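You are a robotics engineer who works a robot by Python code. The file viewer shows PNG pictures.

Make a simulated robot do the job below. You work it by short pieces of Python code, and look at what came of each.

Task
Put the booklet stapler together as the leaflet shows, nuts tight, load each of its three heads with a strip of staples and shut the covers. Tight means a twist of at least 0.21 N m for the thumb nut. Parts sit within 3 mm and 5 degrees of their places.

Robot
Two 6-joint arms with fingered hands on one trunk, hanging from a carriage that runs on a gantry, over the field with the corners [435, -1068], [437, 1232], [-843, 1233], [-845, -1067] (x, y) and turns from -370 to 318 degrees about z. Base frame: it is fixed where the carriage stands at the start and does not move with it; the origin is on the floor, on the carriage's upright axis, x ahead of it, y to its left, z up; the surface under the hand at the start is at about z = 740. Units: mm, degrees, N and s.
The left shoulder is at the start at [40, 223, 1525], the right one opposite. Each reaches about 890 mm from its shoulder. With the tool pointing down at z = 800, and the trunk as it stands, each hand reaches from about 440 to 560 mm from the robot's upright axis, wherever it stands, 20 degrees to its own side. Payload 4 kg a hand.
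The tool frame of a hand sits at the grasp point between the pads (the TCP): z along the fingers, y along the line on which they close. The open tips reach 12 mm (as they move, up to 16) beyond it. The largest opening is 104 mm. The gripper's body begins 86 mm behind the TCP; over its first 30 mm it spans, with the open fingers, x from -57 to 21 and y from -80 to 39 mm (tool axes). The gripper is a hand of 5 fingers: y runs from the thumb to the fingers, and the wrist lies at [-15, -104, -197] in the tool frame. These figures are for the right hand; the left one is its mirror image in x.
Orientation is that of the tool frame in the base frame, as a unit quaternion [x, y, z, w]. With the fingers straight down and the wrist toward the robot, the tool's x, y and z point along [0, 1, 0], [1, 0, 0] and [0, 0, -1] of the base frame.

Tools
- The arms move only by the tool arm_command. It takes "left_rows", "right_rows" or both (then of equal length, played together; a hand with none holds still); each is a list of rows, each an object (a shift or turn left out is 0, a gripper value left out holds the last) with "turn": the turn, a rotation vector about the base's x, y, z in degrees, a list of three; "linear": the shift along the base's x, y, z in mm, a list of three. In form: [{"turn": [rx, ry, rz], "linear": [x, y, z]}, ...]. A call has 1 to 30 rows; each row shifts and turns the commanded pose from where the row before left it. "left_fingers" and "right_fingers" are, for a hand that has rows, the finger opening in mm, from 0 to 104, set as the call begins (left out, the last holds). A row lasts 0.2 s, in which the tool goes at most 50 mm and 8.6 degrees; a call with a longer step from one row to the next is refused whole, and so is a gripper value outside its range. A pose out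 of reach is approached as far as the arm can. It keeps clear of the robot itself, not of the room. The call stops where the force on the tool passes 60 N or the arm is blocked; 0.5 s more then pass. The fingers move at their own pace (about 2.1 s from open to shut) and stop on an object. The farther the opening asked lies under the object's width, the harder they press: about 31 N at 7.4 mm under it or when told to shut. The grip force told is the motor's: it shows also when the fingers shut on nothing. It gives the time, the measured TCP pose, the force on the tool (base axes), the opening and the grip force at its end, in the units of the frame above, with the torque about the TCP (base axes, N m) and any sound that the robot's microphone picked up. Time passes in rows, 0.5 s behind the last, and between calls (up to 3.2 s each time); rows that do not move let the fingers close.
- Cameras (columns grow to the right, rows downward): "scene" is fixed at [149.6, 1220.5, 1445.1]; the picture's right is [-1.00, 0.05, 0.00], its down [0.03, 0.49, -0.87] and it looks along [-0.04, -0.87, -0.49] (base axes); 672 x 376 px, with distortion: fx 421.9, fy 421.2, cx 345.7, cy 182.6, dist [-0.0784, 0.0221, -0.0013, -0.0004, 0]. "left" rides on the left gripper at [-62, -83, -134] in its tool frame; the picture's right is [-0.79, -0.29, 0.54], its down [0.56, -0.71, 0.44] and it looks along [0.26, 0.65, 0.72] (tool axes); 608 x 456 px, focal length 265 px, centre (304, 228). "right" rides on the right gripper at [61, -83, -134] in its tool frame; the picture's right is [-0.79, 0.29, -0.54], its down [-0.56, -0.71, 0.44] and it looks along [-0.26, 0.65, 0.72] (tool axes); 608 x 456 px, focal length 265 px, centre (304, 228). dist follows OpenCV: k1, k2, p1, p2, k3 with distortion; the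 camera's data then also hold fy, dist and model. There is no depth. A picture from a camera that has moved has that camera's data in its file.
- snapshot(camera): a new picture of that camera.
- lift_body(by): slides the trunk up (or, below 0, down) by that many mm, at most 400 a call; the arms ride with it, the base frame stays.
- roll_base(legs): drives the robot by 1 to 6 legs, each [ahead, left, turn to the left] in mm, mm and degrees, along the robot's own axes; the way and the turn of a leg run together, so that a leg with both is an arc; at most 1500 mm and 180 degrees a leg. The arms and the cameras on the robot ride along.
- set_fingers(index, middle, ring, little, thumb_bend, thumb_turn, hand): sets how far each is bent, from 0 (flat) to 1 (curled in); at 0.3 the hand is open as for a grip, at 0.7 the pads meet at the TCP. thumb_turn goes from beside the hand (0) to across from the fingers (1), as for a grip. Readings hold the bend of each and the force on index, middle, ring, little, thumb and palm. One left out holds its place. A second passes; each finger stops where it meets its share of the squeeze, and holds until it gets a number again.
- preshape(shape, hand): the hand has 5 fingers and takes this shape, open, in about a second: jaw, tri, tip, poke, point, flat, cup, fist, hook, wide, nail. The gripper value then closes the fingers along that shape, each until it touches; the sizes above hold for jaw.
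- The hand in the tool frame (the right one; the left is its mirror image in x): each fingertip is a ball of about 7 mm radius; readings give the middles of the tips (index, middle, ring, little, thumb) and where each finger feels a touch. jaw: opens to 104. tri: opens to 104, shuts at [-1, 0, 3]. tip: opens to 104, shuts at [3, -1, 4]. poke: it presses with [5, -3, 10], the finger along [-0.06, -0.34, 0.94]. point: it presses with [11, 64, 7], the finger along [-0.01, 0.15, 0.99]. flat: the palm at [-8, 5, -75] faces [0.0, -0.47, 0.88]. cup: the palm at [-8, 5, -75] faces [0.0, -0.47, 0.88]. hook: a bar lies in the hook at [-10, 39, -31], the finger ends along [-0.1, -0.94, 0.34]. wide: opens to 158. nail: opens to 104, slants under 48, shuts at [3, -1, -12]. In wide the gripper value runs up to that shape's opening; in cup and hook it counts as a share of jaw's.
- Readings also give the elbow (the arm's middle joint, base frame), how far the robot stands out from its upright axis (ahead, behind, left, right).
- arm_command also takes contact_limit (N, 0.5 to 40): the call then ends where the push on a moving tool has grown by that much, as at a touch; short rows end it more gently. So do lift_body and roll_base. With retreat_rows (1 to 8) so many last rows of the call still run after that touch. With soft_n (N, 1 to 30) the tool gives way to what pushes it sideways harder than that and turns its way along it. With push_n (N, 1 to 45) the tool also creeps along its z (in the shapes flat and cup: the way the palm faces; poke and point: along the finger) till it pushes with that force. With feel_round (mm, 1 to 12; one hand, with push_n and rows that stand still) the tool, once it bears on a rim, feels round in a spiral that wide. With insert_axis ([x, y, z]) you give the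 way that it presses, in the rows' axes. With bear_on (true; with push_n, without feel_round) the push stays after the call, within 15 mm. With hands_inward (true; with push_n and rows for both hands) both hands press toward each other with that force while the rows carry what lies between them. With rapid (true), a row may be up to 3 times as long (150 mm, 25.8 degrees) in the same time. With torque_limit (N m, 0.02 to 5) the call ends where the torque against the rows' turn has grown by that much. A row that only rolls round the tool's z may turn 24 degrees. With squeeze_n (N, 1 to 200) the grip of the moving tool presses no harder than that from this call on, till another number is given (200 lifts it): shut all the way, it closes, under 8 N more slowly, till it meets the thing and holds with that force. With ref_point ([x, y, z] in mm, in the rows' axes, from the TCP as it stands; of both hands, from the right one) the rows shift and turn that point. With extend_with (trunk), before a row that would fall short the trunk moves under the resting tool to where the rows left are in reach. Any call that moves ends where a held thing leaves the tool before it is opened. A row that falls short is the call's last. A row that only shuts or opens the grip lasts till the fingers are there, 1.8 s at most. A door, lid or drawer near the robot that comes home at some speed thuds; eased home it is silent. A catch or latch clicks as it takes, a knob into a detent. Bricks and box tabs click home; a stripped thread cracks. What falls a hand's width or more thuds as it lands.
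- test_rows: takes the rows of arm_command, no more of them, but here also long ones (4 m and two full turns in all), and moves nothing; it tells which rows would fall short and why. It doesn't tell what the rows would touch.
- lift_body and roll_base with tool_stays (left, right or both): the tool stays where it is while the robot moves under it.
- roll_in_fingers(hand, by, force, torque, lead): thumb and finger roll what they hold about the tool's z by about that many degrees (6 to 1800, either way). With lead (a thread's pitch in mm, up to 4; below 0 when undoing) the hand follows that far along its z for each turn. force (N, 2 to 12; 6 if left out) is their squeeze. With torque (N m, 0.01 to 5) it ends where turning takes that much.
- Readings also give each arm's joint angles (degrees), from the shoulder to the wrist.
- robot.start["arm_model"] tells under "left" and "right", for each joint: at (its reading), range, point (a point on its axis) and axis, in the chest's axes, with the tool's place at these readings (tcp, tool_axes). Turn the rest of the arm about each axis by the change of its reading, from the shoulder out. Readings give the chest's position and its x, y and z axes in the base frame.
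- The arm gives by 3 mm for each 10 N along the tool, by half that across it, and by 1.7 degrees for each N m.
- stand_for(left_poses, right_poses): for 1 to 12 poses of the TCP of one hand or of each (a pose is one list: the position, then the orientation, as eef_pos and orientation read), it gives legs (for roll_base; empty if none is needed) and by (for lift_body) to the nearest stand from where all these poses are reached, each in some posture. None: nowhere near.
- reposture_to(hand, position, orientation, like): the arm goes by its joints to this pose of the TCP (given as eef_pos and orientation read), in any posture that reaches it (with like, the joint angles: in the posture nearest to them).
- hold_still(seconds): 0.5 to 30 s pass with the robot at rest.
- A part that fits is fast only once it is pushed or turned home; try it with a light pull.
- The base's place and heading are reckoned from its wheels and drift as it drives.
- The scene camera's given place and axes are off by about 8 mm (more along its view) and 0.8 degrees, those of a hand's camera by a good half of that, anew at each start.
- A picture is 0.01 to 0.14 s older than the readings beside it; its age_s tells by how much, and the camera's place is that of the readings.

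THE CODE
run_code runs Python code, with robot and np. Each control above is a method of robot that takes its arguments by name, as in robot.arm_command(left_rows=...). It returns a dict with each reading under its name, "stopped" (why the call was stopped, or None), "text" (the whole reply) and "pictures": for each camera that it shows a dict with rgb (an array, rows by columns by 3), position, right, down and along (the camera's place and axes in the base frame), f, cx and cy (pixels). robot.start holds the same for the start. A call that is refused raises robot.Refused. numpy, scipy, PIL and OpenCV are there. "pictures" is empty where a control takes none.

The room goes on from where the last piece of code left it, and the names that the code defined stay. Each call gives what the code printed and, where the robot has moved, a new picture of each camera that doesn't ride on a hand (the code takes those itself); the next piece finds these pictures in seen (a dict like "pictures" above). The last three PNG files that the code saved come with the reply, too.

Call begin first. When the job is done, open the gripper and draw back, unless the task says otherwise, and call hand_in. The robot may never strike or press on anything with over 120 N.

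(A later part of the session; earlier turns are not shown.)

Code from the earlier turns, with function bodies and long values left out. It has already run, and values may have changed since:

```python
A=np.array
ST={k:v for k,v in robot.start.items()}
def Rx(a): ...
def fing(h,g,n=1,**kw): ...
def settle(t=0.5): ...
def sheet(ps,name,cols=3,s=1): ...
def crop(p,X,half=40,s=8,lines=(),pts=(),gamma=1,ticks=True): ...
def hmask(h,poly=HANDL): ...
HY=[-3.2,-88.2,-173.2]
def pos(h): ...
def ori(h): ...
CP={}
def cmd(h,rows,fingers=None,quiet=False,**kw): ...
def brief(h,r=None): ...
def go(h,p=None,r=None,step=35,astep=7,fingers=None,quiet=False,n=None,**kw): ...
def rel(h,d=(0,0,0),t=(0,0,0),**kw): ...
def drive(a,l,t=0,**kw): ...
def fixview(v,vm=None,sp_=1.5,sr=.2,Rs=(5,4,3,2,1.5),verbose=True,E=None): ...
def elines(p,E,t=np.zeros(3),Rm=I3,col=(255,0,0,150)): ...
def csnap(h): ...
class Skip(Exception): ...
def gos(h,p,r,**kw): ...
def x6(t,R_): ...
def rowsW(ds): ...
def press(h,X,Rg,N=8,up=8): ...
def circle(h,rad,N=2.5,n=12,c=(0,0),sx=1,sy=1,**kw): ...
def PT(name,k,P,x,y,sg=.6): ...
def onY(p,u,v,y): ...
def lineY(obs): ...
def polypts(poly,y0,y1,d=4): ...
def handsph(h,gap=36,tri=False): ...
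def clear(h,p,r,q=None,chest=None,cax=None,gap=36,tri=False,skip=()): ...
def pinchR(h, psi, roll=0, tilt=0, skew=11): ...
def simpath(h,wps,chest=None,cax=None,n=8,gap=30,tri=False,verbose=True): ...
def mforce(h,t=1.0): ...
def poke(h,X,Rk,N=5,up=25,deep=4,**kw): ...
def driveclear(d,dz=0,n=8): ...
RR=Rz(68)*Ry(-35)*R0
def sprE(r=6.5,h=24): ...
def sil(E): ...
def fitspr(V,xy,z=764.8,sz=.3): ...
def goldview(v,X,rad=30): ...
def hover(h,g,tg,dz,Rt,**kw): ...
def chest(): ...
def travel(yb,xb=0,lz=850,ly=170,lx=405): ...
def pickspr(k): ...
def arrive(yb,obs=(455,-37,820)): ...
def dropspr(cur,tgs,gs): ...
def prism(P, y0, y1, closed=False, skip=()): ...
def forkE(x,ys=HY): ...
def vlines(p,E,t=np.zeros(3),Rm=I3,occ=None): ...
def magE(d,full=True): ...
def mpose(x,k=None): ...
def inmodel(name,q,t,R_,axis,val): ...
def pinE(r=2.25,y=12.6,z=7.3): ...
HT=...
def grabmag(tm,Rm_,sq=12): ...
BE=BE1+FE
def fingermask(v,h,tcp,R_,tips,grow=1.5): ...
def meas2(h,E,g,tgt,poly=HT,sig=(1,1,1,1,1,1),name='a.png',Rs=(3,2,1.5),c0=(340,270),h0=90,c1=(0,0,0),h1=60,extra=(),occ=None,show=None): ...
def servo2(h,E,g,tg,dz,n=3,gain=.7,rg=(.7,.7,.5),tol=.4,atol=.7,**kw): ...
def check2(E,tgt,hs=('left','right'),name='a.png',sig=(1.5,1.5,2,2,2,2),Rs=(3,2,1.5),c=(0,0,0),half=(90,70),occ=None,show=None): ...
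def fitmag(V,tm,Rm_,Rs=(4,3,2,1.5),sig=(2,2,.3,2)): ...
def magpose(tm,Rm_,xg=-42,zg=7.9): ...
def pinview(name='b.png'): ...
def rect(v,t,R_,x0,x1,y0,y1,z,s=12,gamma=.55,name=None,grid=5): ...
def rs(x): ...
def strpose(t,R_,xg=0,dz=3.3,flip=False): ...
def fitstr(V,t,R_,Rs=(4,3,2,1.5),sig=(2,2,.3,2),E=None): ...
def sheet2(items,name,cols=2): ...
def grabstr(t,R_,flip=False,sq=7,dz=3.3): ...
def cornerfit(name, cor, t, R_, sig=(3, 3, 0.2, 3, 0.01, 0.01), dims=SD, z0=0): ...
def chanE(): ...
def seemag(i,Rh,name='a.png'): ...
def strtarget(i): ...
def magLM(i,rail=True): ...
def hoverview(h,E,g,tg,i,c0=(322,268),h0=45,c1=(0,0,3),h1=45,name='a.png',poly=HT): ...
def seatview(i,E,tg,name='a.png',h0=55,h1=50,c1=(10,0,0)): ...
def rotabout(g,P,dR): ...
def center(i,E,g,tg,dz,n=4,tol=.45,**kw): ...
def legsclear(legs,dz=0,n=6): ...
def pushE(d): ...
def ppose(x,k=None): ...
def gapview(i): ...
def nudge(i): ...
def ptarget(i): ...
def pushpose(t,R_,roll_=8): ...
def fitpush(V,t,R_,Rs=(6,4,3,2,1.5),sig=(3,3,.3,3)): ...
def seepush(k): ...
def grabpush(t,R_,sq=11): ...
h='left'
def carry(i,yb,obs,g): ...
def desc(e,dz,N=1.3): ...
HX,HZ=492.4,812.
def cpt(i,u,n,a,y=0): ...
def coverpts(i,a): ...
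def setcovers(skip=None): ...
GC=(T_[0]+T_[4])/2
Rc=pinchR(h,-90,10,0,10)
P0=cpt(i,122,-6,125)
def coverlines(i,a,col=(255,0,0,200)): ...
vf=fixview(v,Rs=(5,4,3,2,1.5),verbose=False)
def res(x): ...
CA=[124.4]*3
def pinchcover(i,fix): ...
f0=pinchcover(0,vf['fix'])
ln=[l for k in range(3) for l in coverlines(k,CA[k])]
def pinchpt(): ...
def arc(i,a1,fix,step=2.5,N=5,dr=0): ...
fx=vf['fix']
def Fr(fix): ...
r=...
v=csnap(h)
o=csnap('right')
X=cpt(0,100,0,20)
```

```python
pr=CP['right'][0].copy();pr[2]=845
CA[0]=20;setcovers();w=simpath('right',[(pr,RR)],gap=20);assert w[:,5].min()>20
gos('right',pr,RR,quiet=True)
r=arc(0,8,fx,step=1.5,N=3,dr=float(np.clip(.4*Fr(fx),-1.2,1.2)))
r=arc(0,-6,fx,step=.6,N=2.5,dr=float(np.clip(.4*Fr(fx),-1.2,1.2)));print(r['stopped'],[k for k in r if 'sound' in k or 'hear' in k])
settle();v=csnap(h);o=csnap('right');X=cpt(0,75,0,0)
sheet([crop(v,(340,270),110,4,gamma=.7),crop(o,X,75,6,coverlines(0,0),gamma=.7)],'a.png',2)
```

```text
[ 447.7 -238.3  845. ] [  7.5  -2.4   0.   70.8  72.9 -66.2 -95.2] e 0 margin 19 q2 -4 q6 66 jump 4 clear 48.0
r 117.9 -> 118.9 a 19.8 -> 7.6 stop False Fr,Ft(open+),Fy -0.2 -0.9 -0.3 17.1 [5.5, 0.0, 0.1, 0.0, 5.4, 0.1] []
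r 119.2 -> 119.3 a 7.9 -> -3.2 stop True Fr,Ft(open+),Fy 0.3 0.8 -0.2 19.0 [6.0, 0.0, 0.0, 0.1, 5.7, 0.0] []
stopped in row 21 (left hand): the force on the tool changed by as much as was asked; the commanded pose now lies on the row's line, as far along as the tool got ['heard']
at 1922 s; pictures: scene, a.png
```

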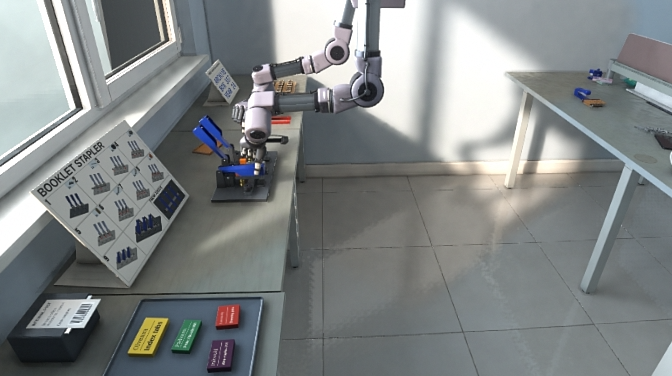

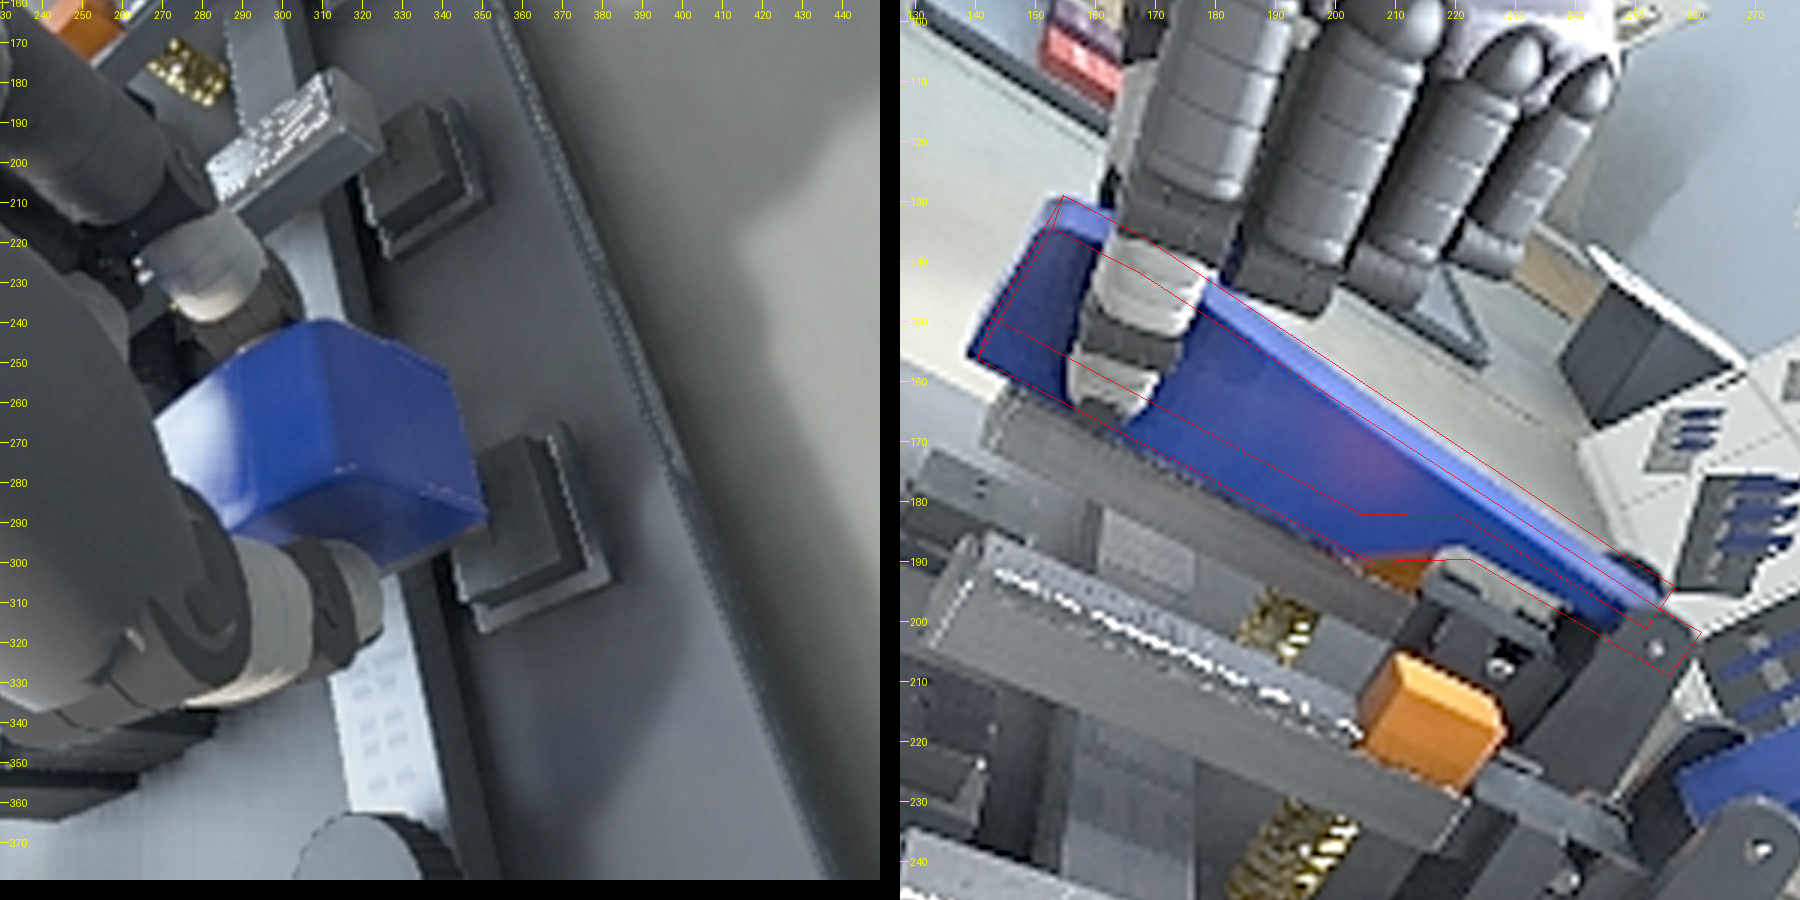

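```python
print(r['heard']);print(r['text'][:900])
o['mask']=hmask('right',HT);of=fixview(o,Rs=(4,3,2,1.5),verbose=False);print(of['fix'])
def sideview(of,i,s=10,y=-12.4,name='a.png',g=.6):
    return rect(of,A([0,HY[i]+y,0]),Rx(90),340,510,750,835,0,s=s,gamma=g,name=name,grid=10)
sideview(of,0)
```

```text
click
clock: 1921.0
left_eef_pos: [375.0, -7.3, 810.5]
left_orientation: [0.992, 0.087, 0.086, 0.008]
left_force: [-0.8, -0.3, 1.0]
left_ft_torque: [0.02, -0.02, 0.03]
left_finger_gap: 19.0
left_gripper_force: 4.1
left_shape: tip
left_bend: [0.65, 0.99, 1.0, 1.0, 0.59, 1.0]
left_finger forces: [5.9, 0.0, 0.0, 0.0, 5.9, 0.1]
left_fingertips: [[-6.9, 13.3, 4.3], [9.7, -2.9, -56.0], [27.0, -4.5, -64.0], [43.3, -7.9, -69.2], [0.7, -21.8, 3.6]]
left_touch: [[-5.9, 8.9, 4.2], -, -, -, [-0.6, -17.8, 2.6]]
left_joint angles: [-6.3, 5.3, 0.0, 93.0, 43.2, -72.5, -88.8]
left_elbow: [32.0, 54.8, 1092.6]
right_eef_pos: [445.0, -235.4, 845.7]
right_orientation: [0.182, 0.936, 0.296, 0.056]
right_force: [0.3, -0.3, 0.0]
right_ft_torque: [0.01, -0.02, 0.02]
right_finger_gap: 18.7
right_gripper_force: 0.0
right_shape: tip
right_bend: [0.63, 0.93, 0.95, 0.96, 0.63, 1.0]
right_finger forces: [0.0, 0.0, 0.1, 0.0,
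[-0.9  0.   0.2]
at 1922 s; pictures: a.png
```

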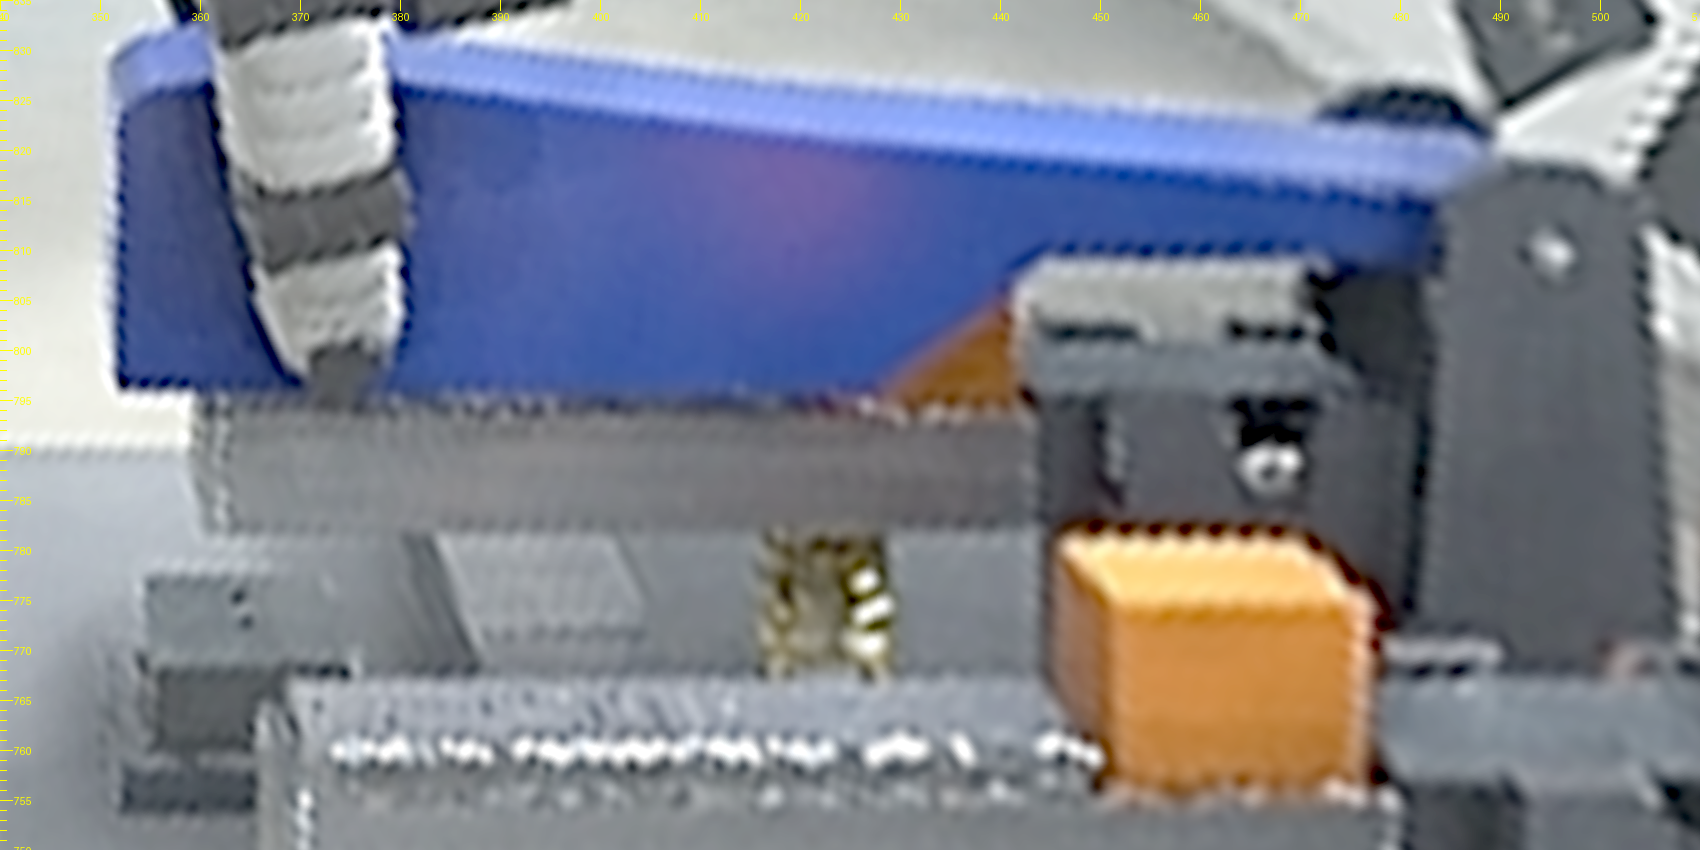

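```python
r=fing(h,46,6,quiet=True);print(r.get('heard'))
rel(h,(0,0,45),step=6,quiet=True)
settle();o=csnap('right');o['mask']=hmask('right',HT);of=fixview(o,Rs=(4,3,2,1.5),verbose=False);sideview(of,0,name='b.png')
CA[0]=0;setcovers()
def tocover(i):
    w=simpath(h,[(A([400,CP[h][0][1],985]),Rc)],gap=46,verbose=False);assert w[:,5].min()>10
    gos(h,(400,CP[h][0][1],985),Rc,quiet=True)
    b=chest();dy=HY[i]-196-b[1]
    assert driveclear((0,dy))>20
    drive(-b[0]-3,dy)
    settle();V=[csnap('left'),csnap('right')]
    P0=cpt(i,120,-1,CA[i]);p0=P0-Rc.apply(GC)
    w=simpath(h,[(p0+[0,0,70],Rc)],gap=46);assert w[:,5].min()>15 and w[:,0].max()<1
    gos(h,p0+[0,0,70],Rc,quiet=True,step=20)
    settle();v=csnap(h);o=csnap('right');v['mask']=hmask(h,HT);o['mask']=hmask('right',HT)
    vf=fixview(v,Rs=(6,5,4,3,2,1.5),verbose=False);of=fixview(o,Rs=(6,5,4,3,2,1.5),verbose=False);print(vf['fix'],of['fix'])
    ln=[l for k in range(3) for l in coverlines(k,CA[k])]
    sheet([crop(vf,P0+[-30,0,-40],110,4,ln+elines(vf,BE,col=(0,255,255,120)),gamma=.7),crop(of,P0+[-50,0,-60],110,4,ln+elines(of,BE,col=(0,255,255,120)),gamma=.7)],'a.png',2)
    return vf,of
vf,of=tocover(1)
```

```text
None
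{'left': {'covers': 149, 'forks': 174, 'leaf': 279, 'wall': 385, 'nuts': 191, 'plate': 206, 'table': 245}, 'right': {'covers': 58, 'forks': 48, 'leaf': 305, 'wall': 323, 'nuts': 53, 'plate': 67, 'table': 93}}
base [-6.2, -281.5, -1.0] [-5.6, -281.7, 1434.2] None L [398.3 -89.7 985.4] R [ 448.1 -317.5  845.1]
[562.3 -88.8 985.4] [ 24.8   5.2   0.   85.3  41.1 -91.7 -75.4] e 0 margin 20 q2 5 q6 92 jump 6 clear 42.0
[ 1.4 -0.5 -0.6] [-0.  -1.1 -0.1]
at 1933 s; pictures: scene, b.png, a.png
```

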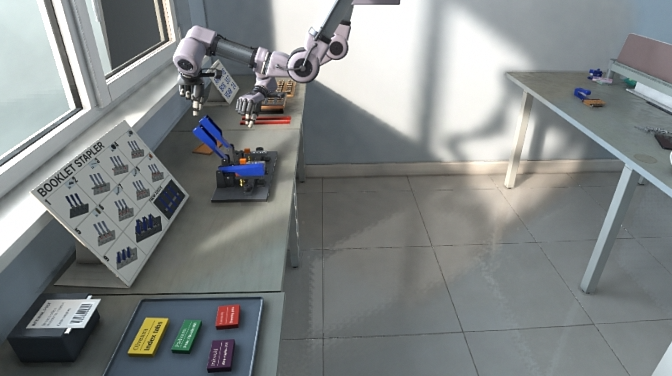

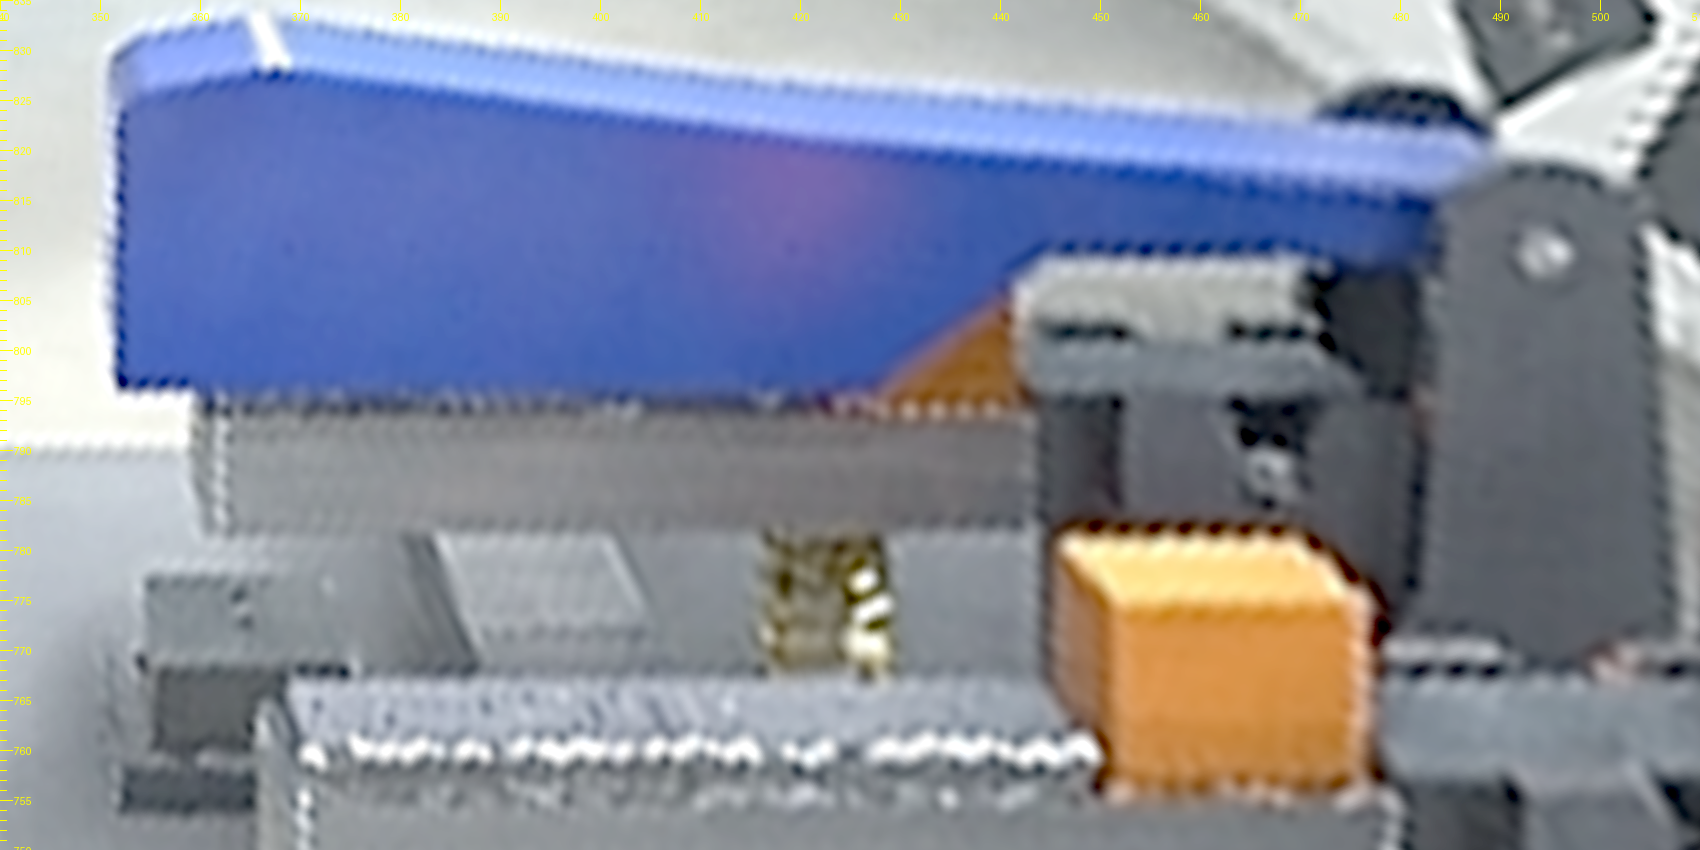

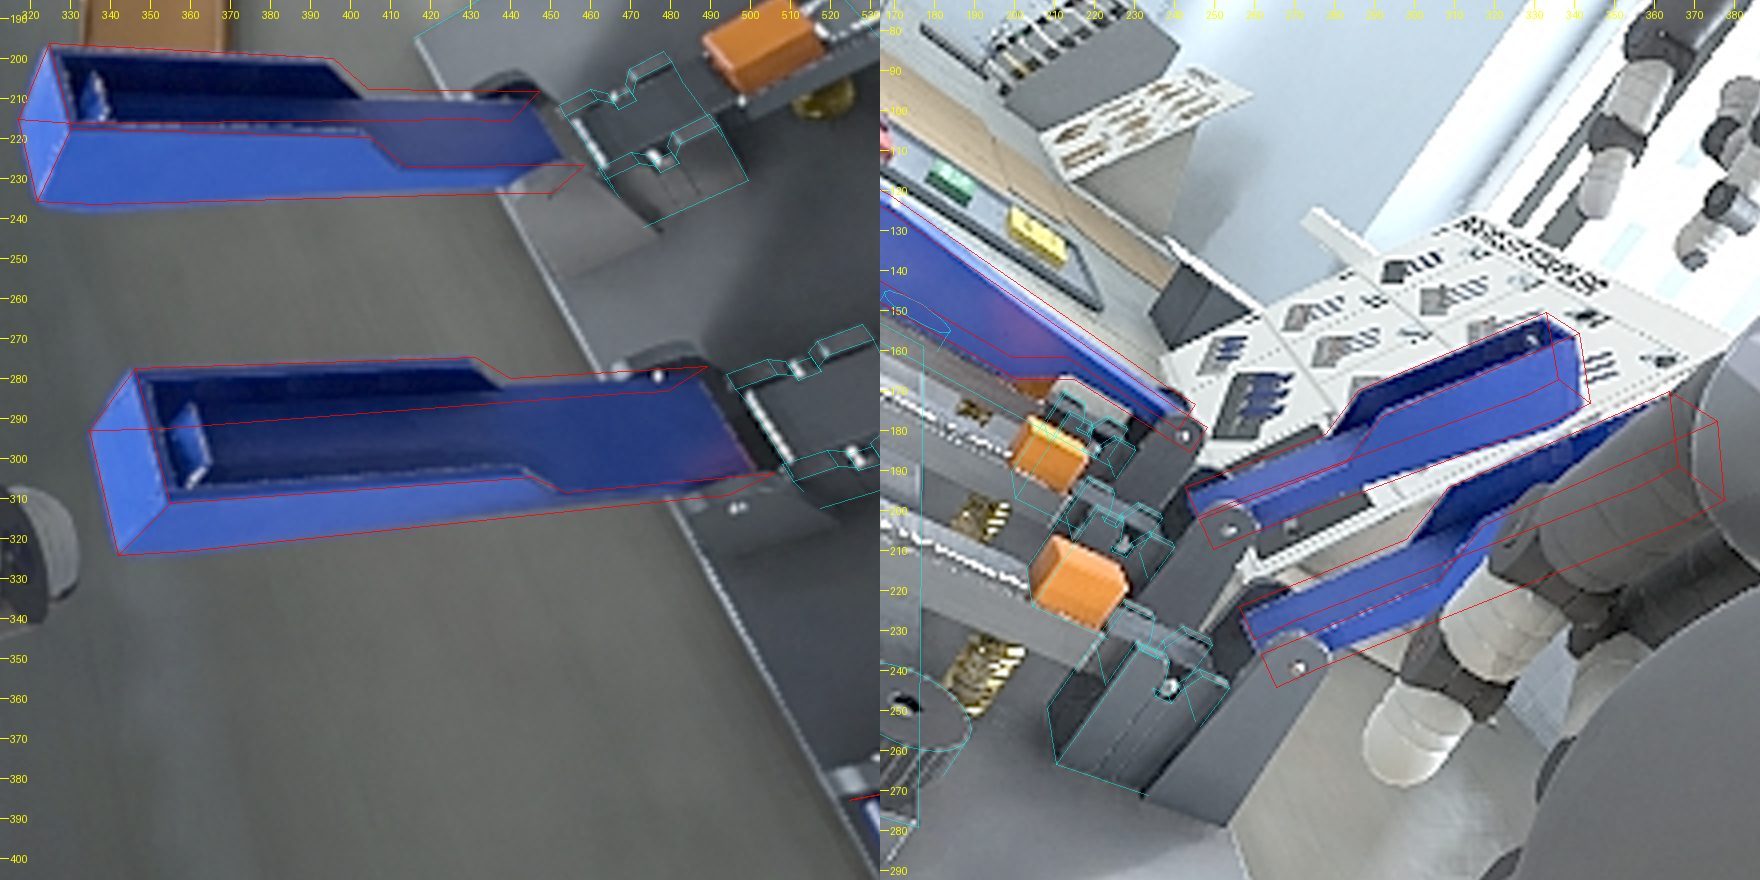

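```python
def swing(i,fx):
    for a1 in (110,95,78,60,40,20):
        r=arc(i,a1,fx,dr=float(np.clip(.4*Fr(fx),-1.2,1.2)))
        if r['stopped'] or r.get('heard'): print(r.get('heard'));return r
    r=arc(i,8,fx,step=1.5,N=3,dr=float(np.clip(.4*Fr(fx),-1.2,1.2)));return r
i=1;setcovers(i)
w=simpath(h,[(cpt(i,120,-1,a)-Rc.apply(GC),Rc) for a in (124.4,110,90,70,45,20,-4)],gap=46,verbose=False);print(w[:,0].max(),w[:,1].min(),w[:,2].min(),w[:,5].min());assert w[:,5].min()>10
fx=vf['fix'];f0=pinchcover(i,fx)
assert ST['left_finger forces'][0]>3 and ST['left_finger forces'][4]>3
r=swing(i,fx)
settle();v=csnap(h);o=csnap('right');X=cpt(i,75,0,0)
sheet([crop(v,(340,270),110,4,gamma=.7),crop(o,X,75,6,gamma=.7)],'a.png',2)
```

```text
1.3558979991260598e-12 24.5040258554246 4.51929638111245 16.0
l p=[560.7 -89.6 916.9] ZYX=[-79.7  -1.7   9.8] F=[-0.6 -2.6  0.1] T=[-0.05, -0.02, -0.03] gap=20.3 gf=4.9 ff=[6.3, 0.0, 0.0, 0.0, 4.2, 0.0]
[ 0.1 -2.  -0.1] [[-5.8, 9.8, 5.2], None, None, None, [-0.9, -14.6, 2.5]]
r 119.4 -> 121.2 a 123.7 -> 110.4 stop False Fr,Ft(open+),Fy -0.3 -0.3 -2.2 20.8 [6.2, 0.1, 0.0, 0.0, 4.3, 0.0] []
r 119.7 -> 120.6 a 110.2 -> 95.5 stop False Fr,Ft(open+),Fy -0.8 -0.4 -1.1 20.8 [5.5, 0.0, 0.0, 0.0, 4.5, 0.0] []
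r 119.4 -> 119.6 a 95.0 -> 78.8 stop False Fr,Ft(open+),Fy 1.2 0.0 -2.3 20.9 [6.6, 0.1, 0.1, 0.1, 4.2, 0.0] []
r 119.0 -> 118.8 a 78.2 -> 60.1 stop False Fr,Ft(open+),Fy -0.1 0.2 -2.7 20.9 [6.5, 0.0, 0.1, 0.1, 3.9, 0.0] []
r 119.7 -> 119.0 a 60.0 -> 40.3 stop False Fr,Ft(open+),Fy -0.5 -0.1 -1.2 20.9 [5.6, 0.0, 0.0, 0.0, 4.7, 0.1] []
r 119.3 -> 118.7 a 40.1 -> 20.5 stop False Fr,Ft(open+),Fy 2.4 -0.1 -2.7 21.3 [6.5, 0.0, 0.1, 0.0, 4.2, 0.1] []
r 119.1 -> 120.8 a 20.0 -> 8.4 stop False Fr,Ft(open+),Fy 0.8 -0.0 -1.1 21.3 [5.5, 0.0, 0.1, 0.0, 4.8, 0.1] []
at 1964 s; pictures: scene, a.png
```

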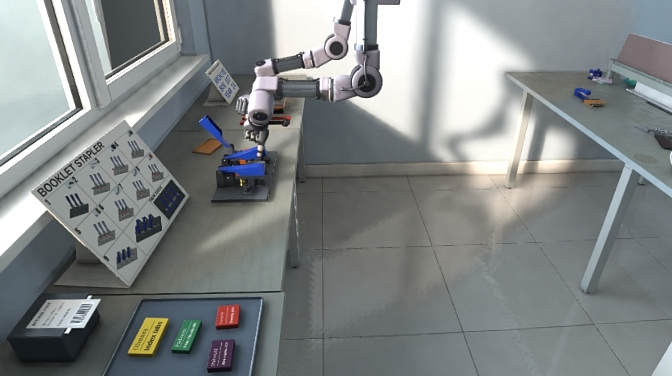

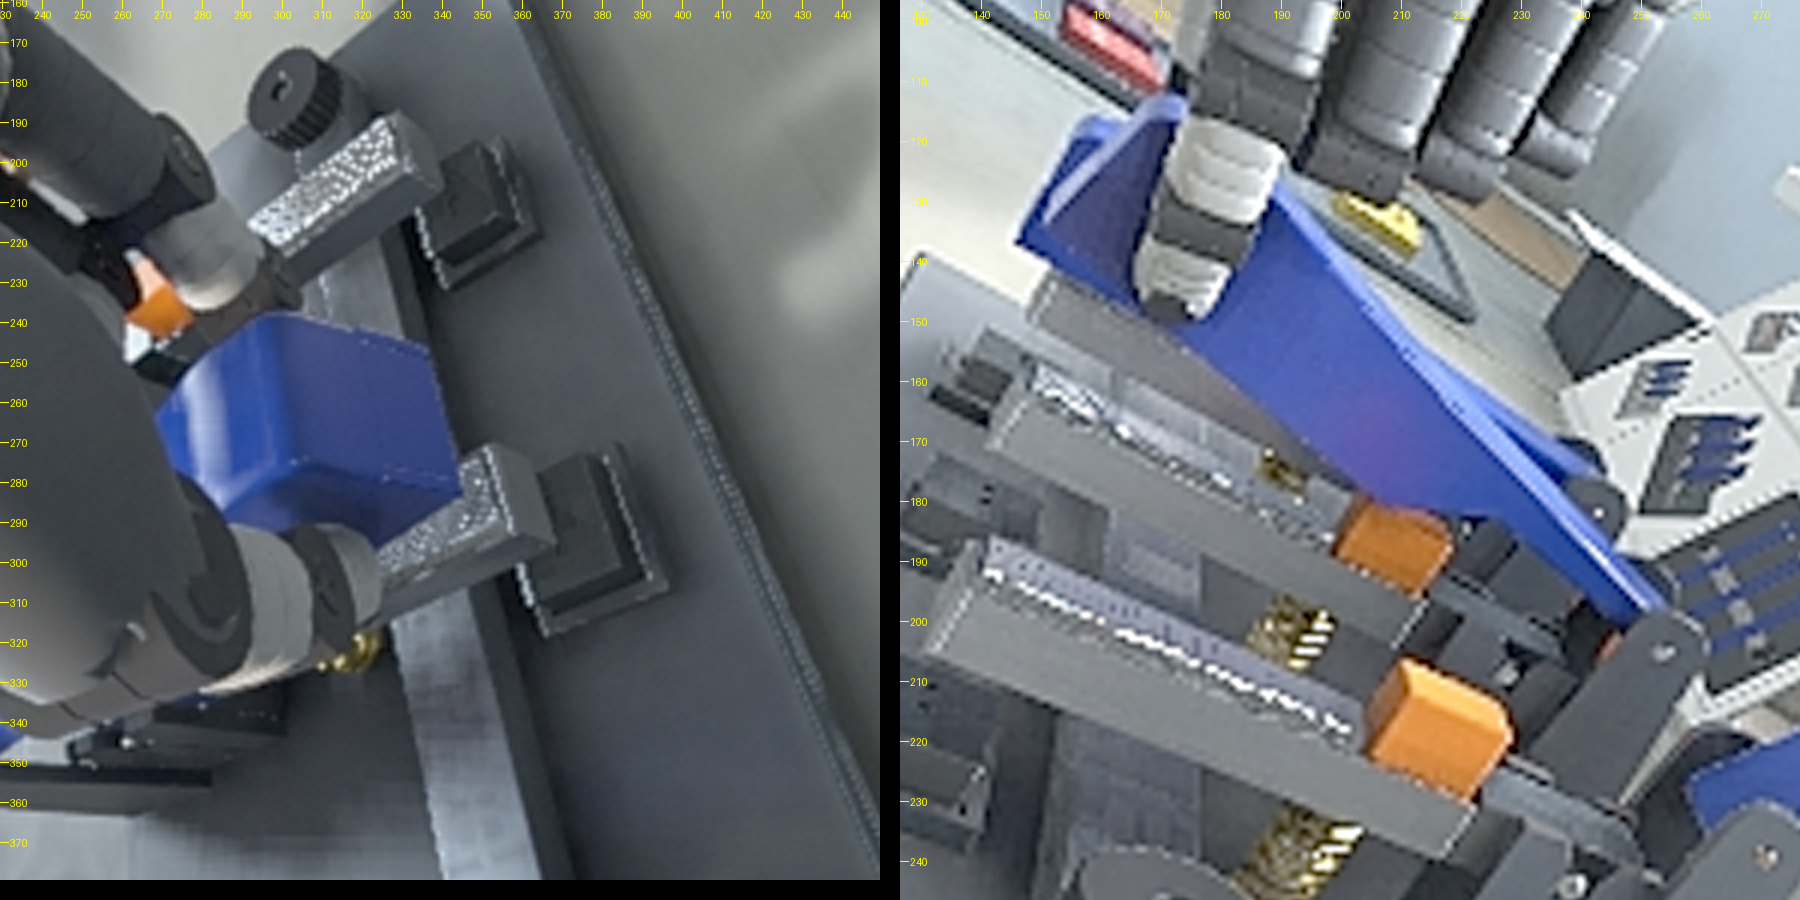

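```python
rel(h,(0,-1,0),quiet=True)
r=arc(i,-6,fx,step=.6,N=2.5,dr=float(np.clip(.4*Fr(fx),-1.2,1.2)));print(r['stopped'],r.get('heard'))
settle();o=csnap('right');o['mask']=hmask('right',HT);of=fixview(o,Rs=(4,3,2,1.5),verbose=False);sideview(of,i,name='b.png')
```

```text
r 120.8 -> 120.1 a 8.2 -> 6.3 stop True Fr,Ft(open+),Fy 0.6 -0.0 -2.1 21.2 [6.2, 0.0, 0.1, 0.1, 4.2, 0.1] []
stopped in row 6 (left hand): the force on the tool changed by as much as was asked; the commanded pose now lies on the row's line, as far along as the tool got None
at 1968 s; pictures: scene, b.png
```

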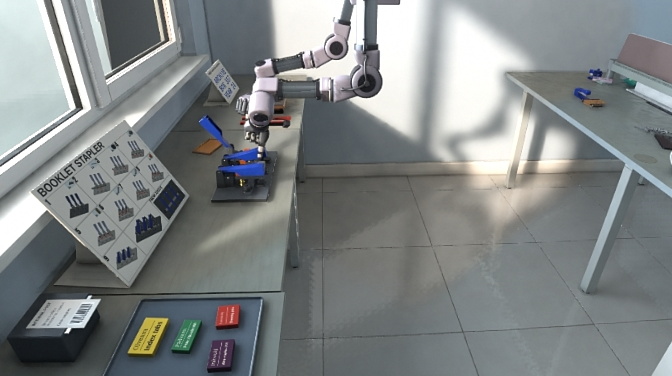

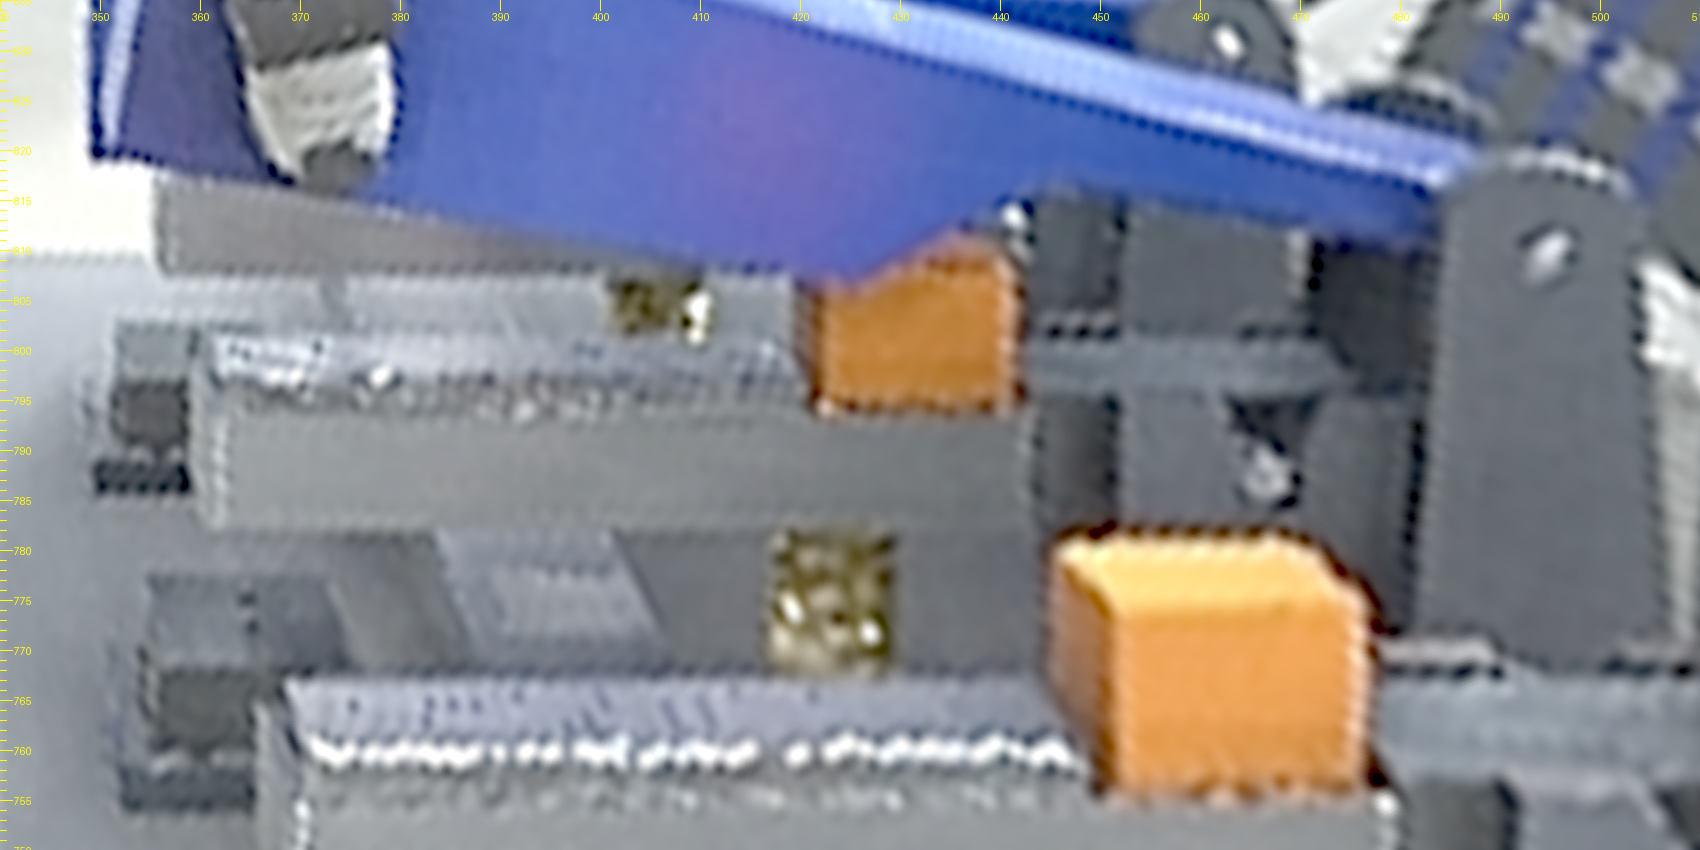

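```python
rel(h,(0,-1,0),quiet=True);print(mforce(h,.5)-f0)
r=arc(i,-6,fx,step=.6,N=3.2,dr=float(np.clip(.4*Fr(fx),-1.2,1.2)));print(r['stopped'],r.get('heard'))
settle();o=csnap('right');o['mask']=hmask('right',HT);of=fixview(o,Rs=(4,3,2,1.5),verbose=False);sideview(of,i,name='b.png')
```

```text
[ 0.2 -1.1 -0. ]
r 120.1 -> 120.7 a 6.3 -> -3.8 stop True Fr,Ft(open+),Fy 0.7 1.1 -0.4 21.4 [5.5, 0.1, 0.1, 0.0, 5.4, 0.0] []
stopped in row 19 (left hand): the force on the tool changed by as much as was asked; the commanded pose now lies on the row's line, as far along as the tool got click
at 1975 s; pictures: scene, b.png
```

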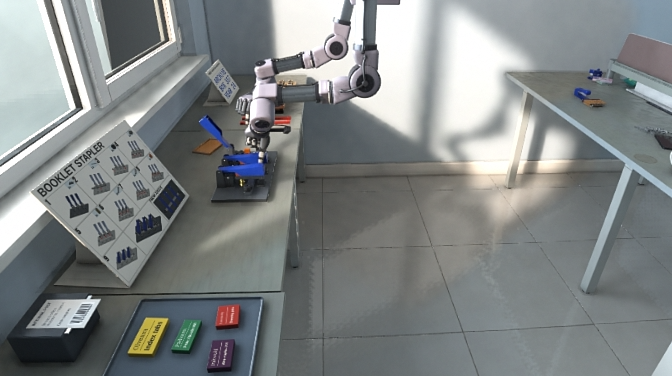

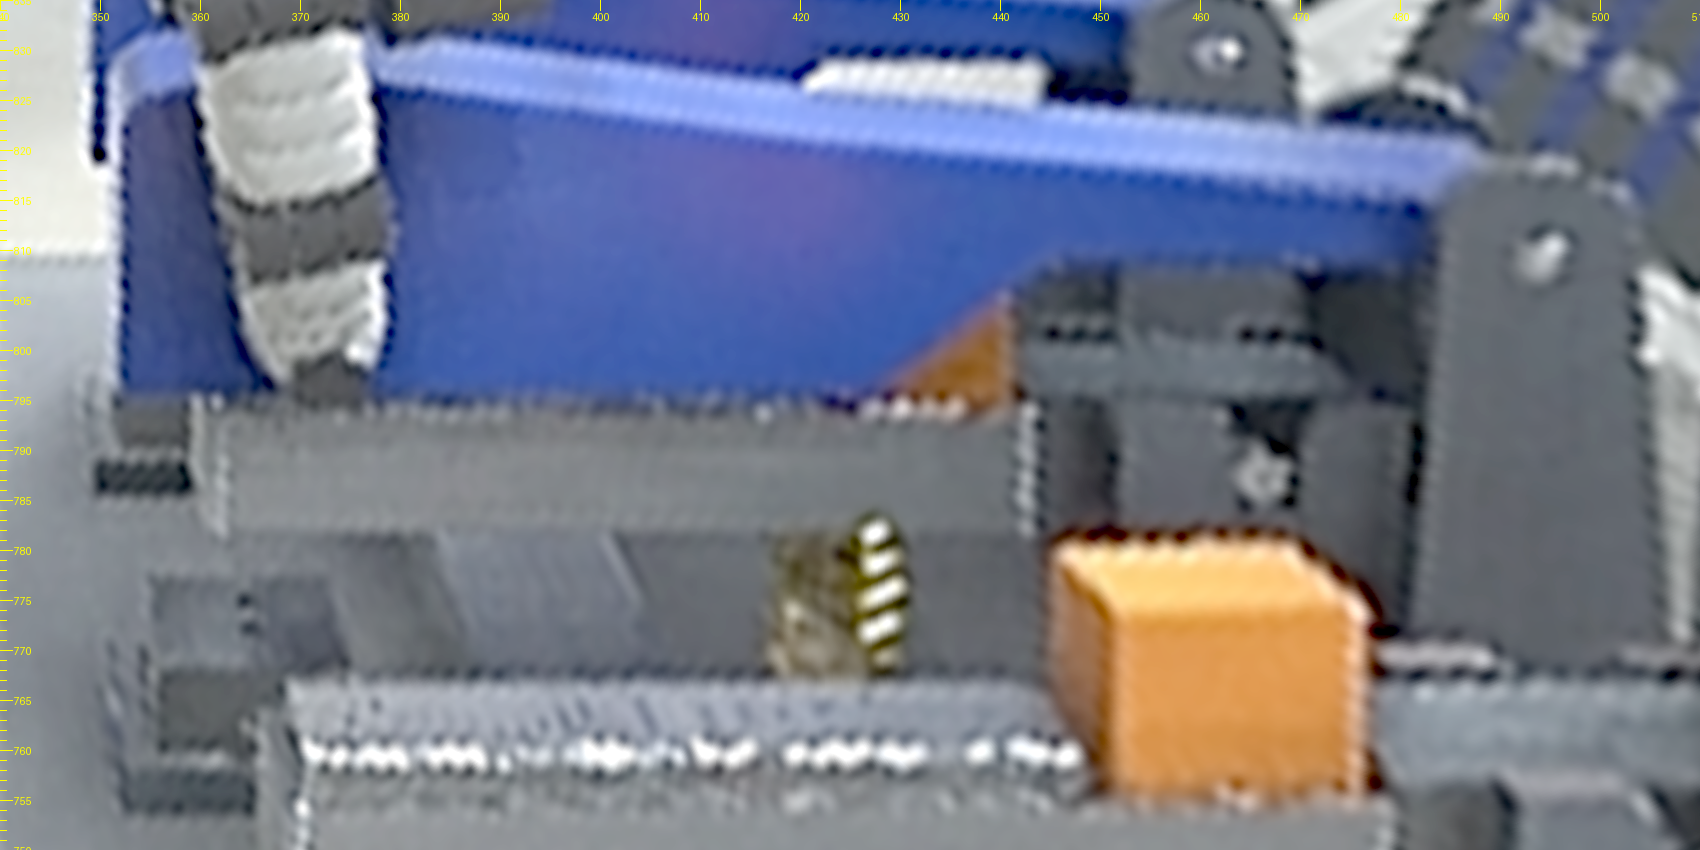

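```python
r=fing(h,46,6,quiet=True);print(r.get('heard'))
rel(h,(0,0,45),step=6,quiet=True)
settle();o=csnap('right');o['mask']=hmask('right',HT);of=fixview(o,Rs=(4,3,2,1.5),verbose=False);sideview(of,1,name='b.png')
crop(of,A([426,HY[1],770]),30,14,gamma=.7).save('a.png')
CA[1]=0;setcovers()
```

```text
None
at 1980 s; pictures: scene, b.png, a.png
```

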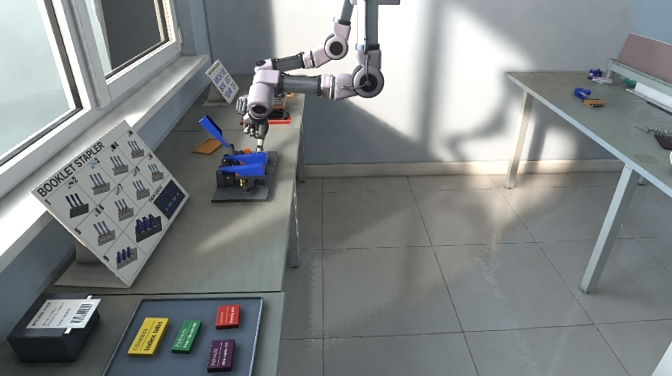

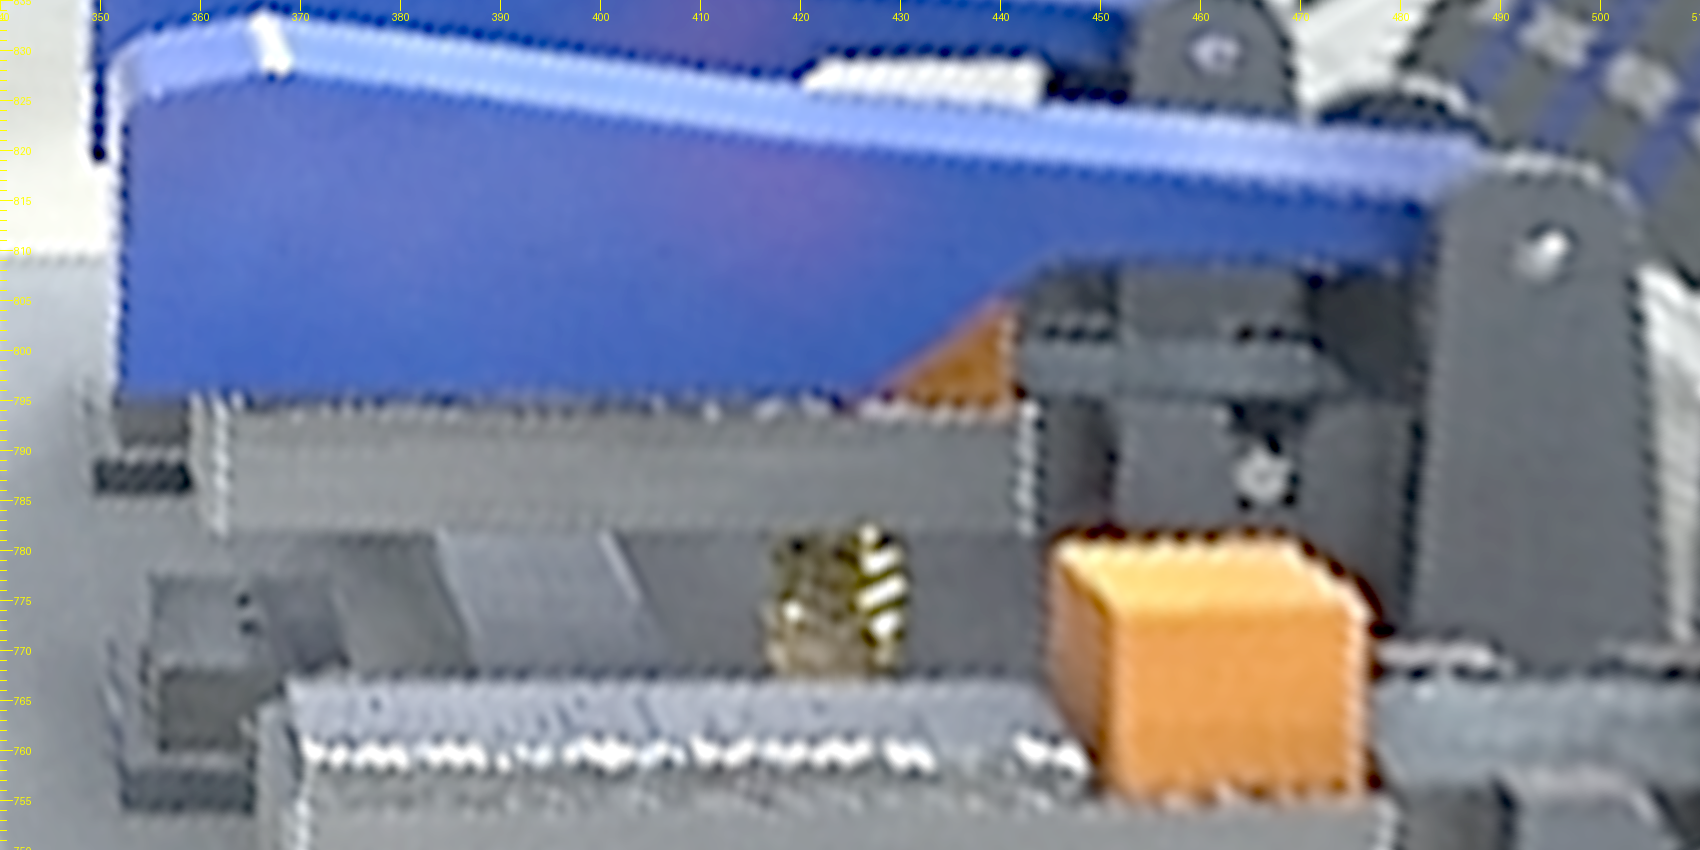

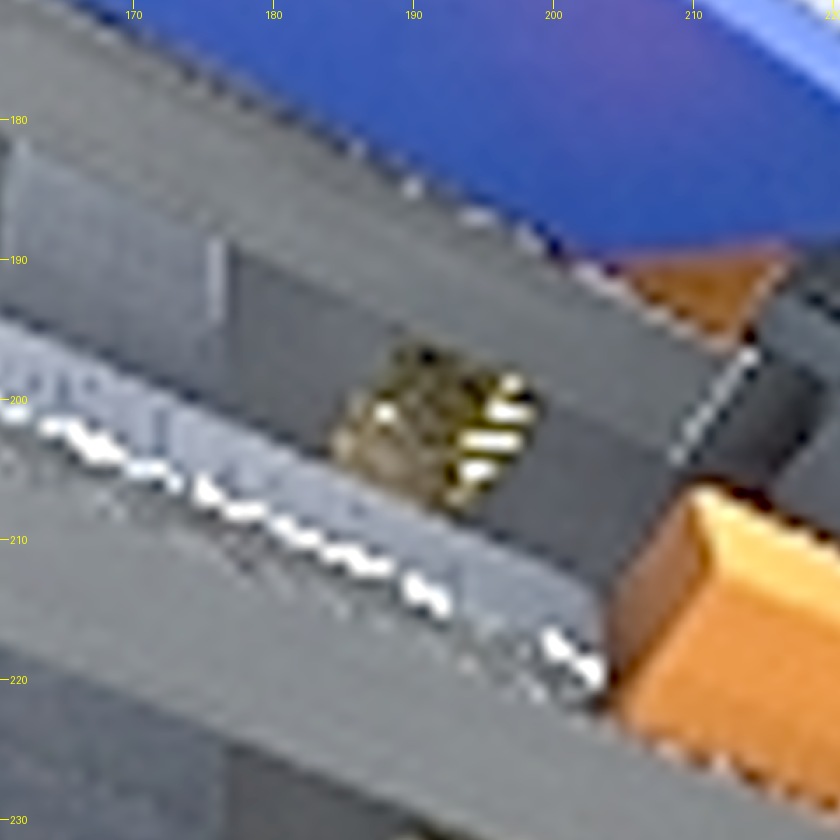

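```python
vf,of=tocover(2)
```

```text
{'left': {'covers': 149, 'forks': 174, 'leaf': 296, 'wall': 385, 'nuts': 190, 'plate': 206, 'table': 244}, 'right': {'covers': 119, 'forks': 110, 'leaf': 371, 'wall': 322, 'nuts': 93, 'plate': 95, 'table': 92}}
base [-4.0, -368.5, -1.0] [-6.3, -367.2, 1435.7] None L [ 398.5 -172.   982.3] R [ 446.9 -402.2  845.6]
[ 562.3 -173.8  985.4] [ 25.    5.1   0.   84.8  41.1 -91.5 -75.7] e 0 margin 20 q2 5 q6 92 jump 5 clear 42.0
[ 0.8 -0.2 -0.3] [-0.1 -0.7  0.2]
at 1986 s; pictures: scene, a.png
```

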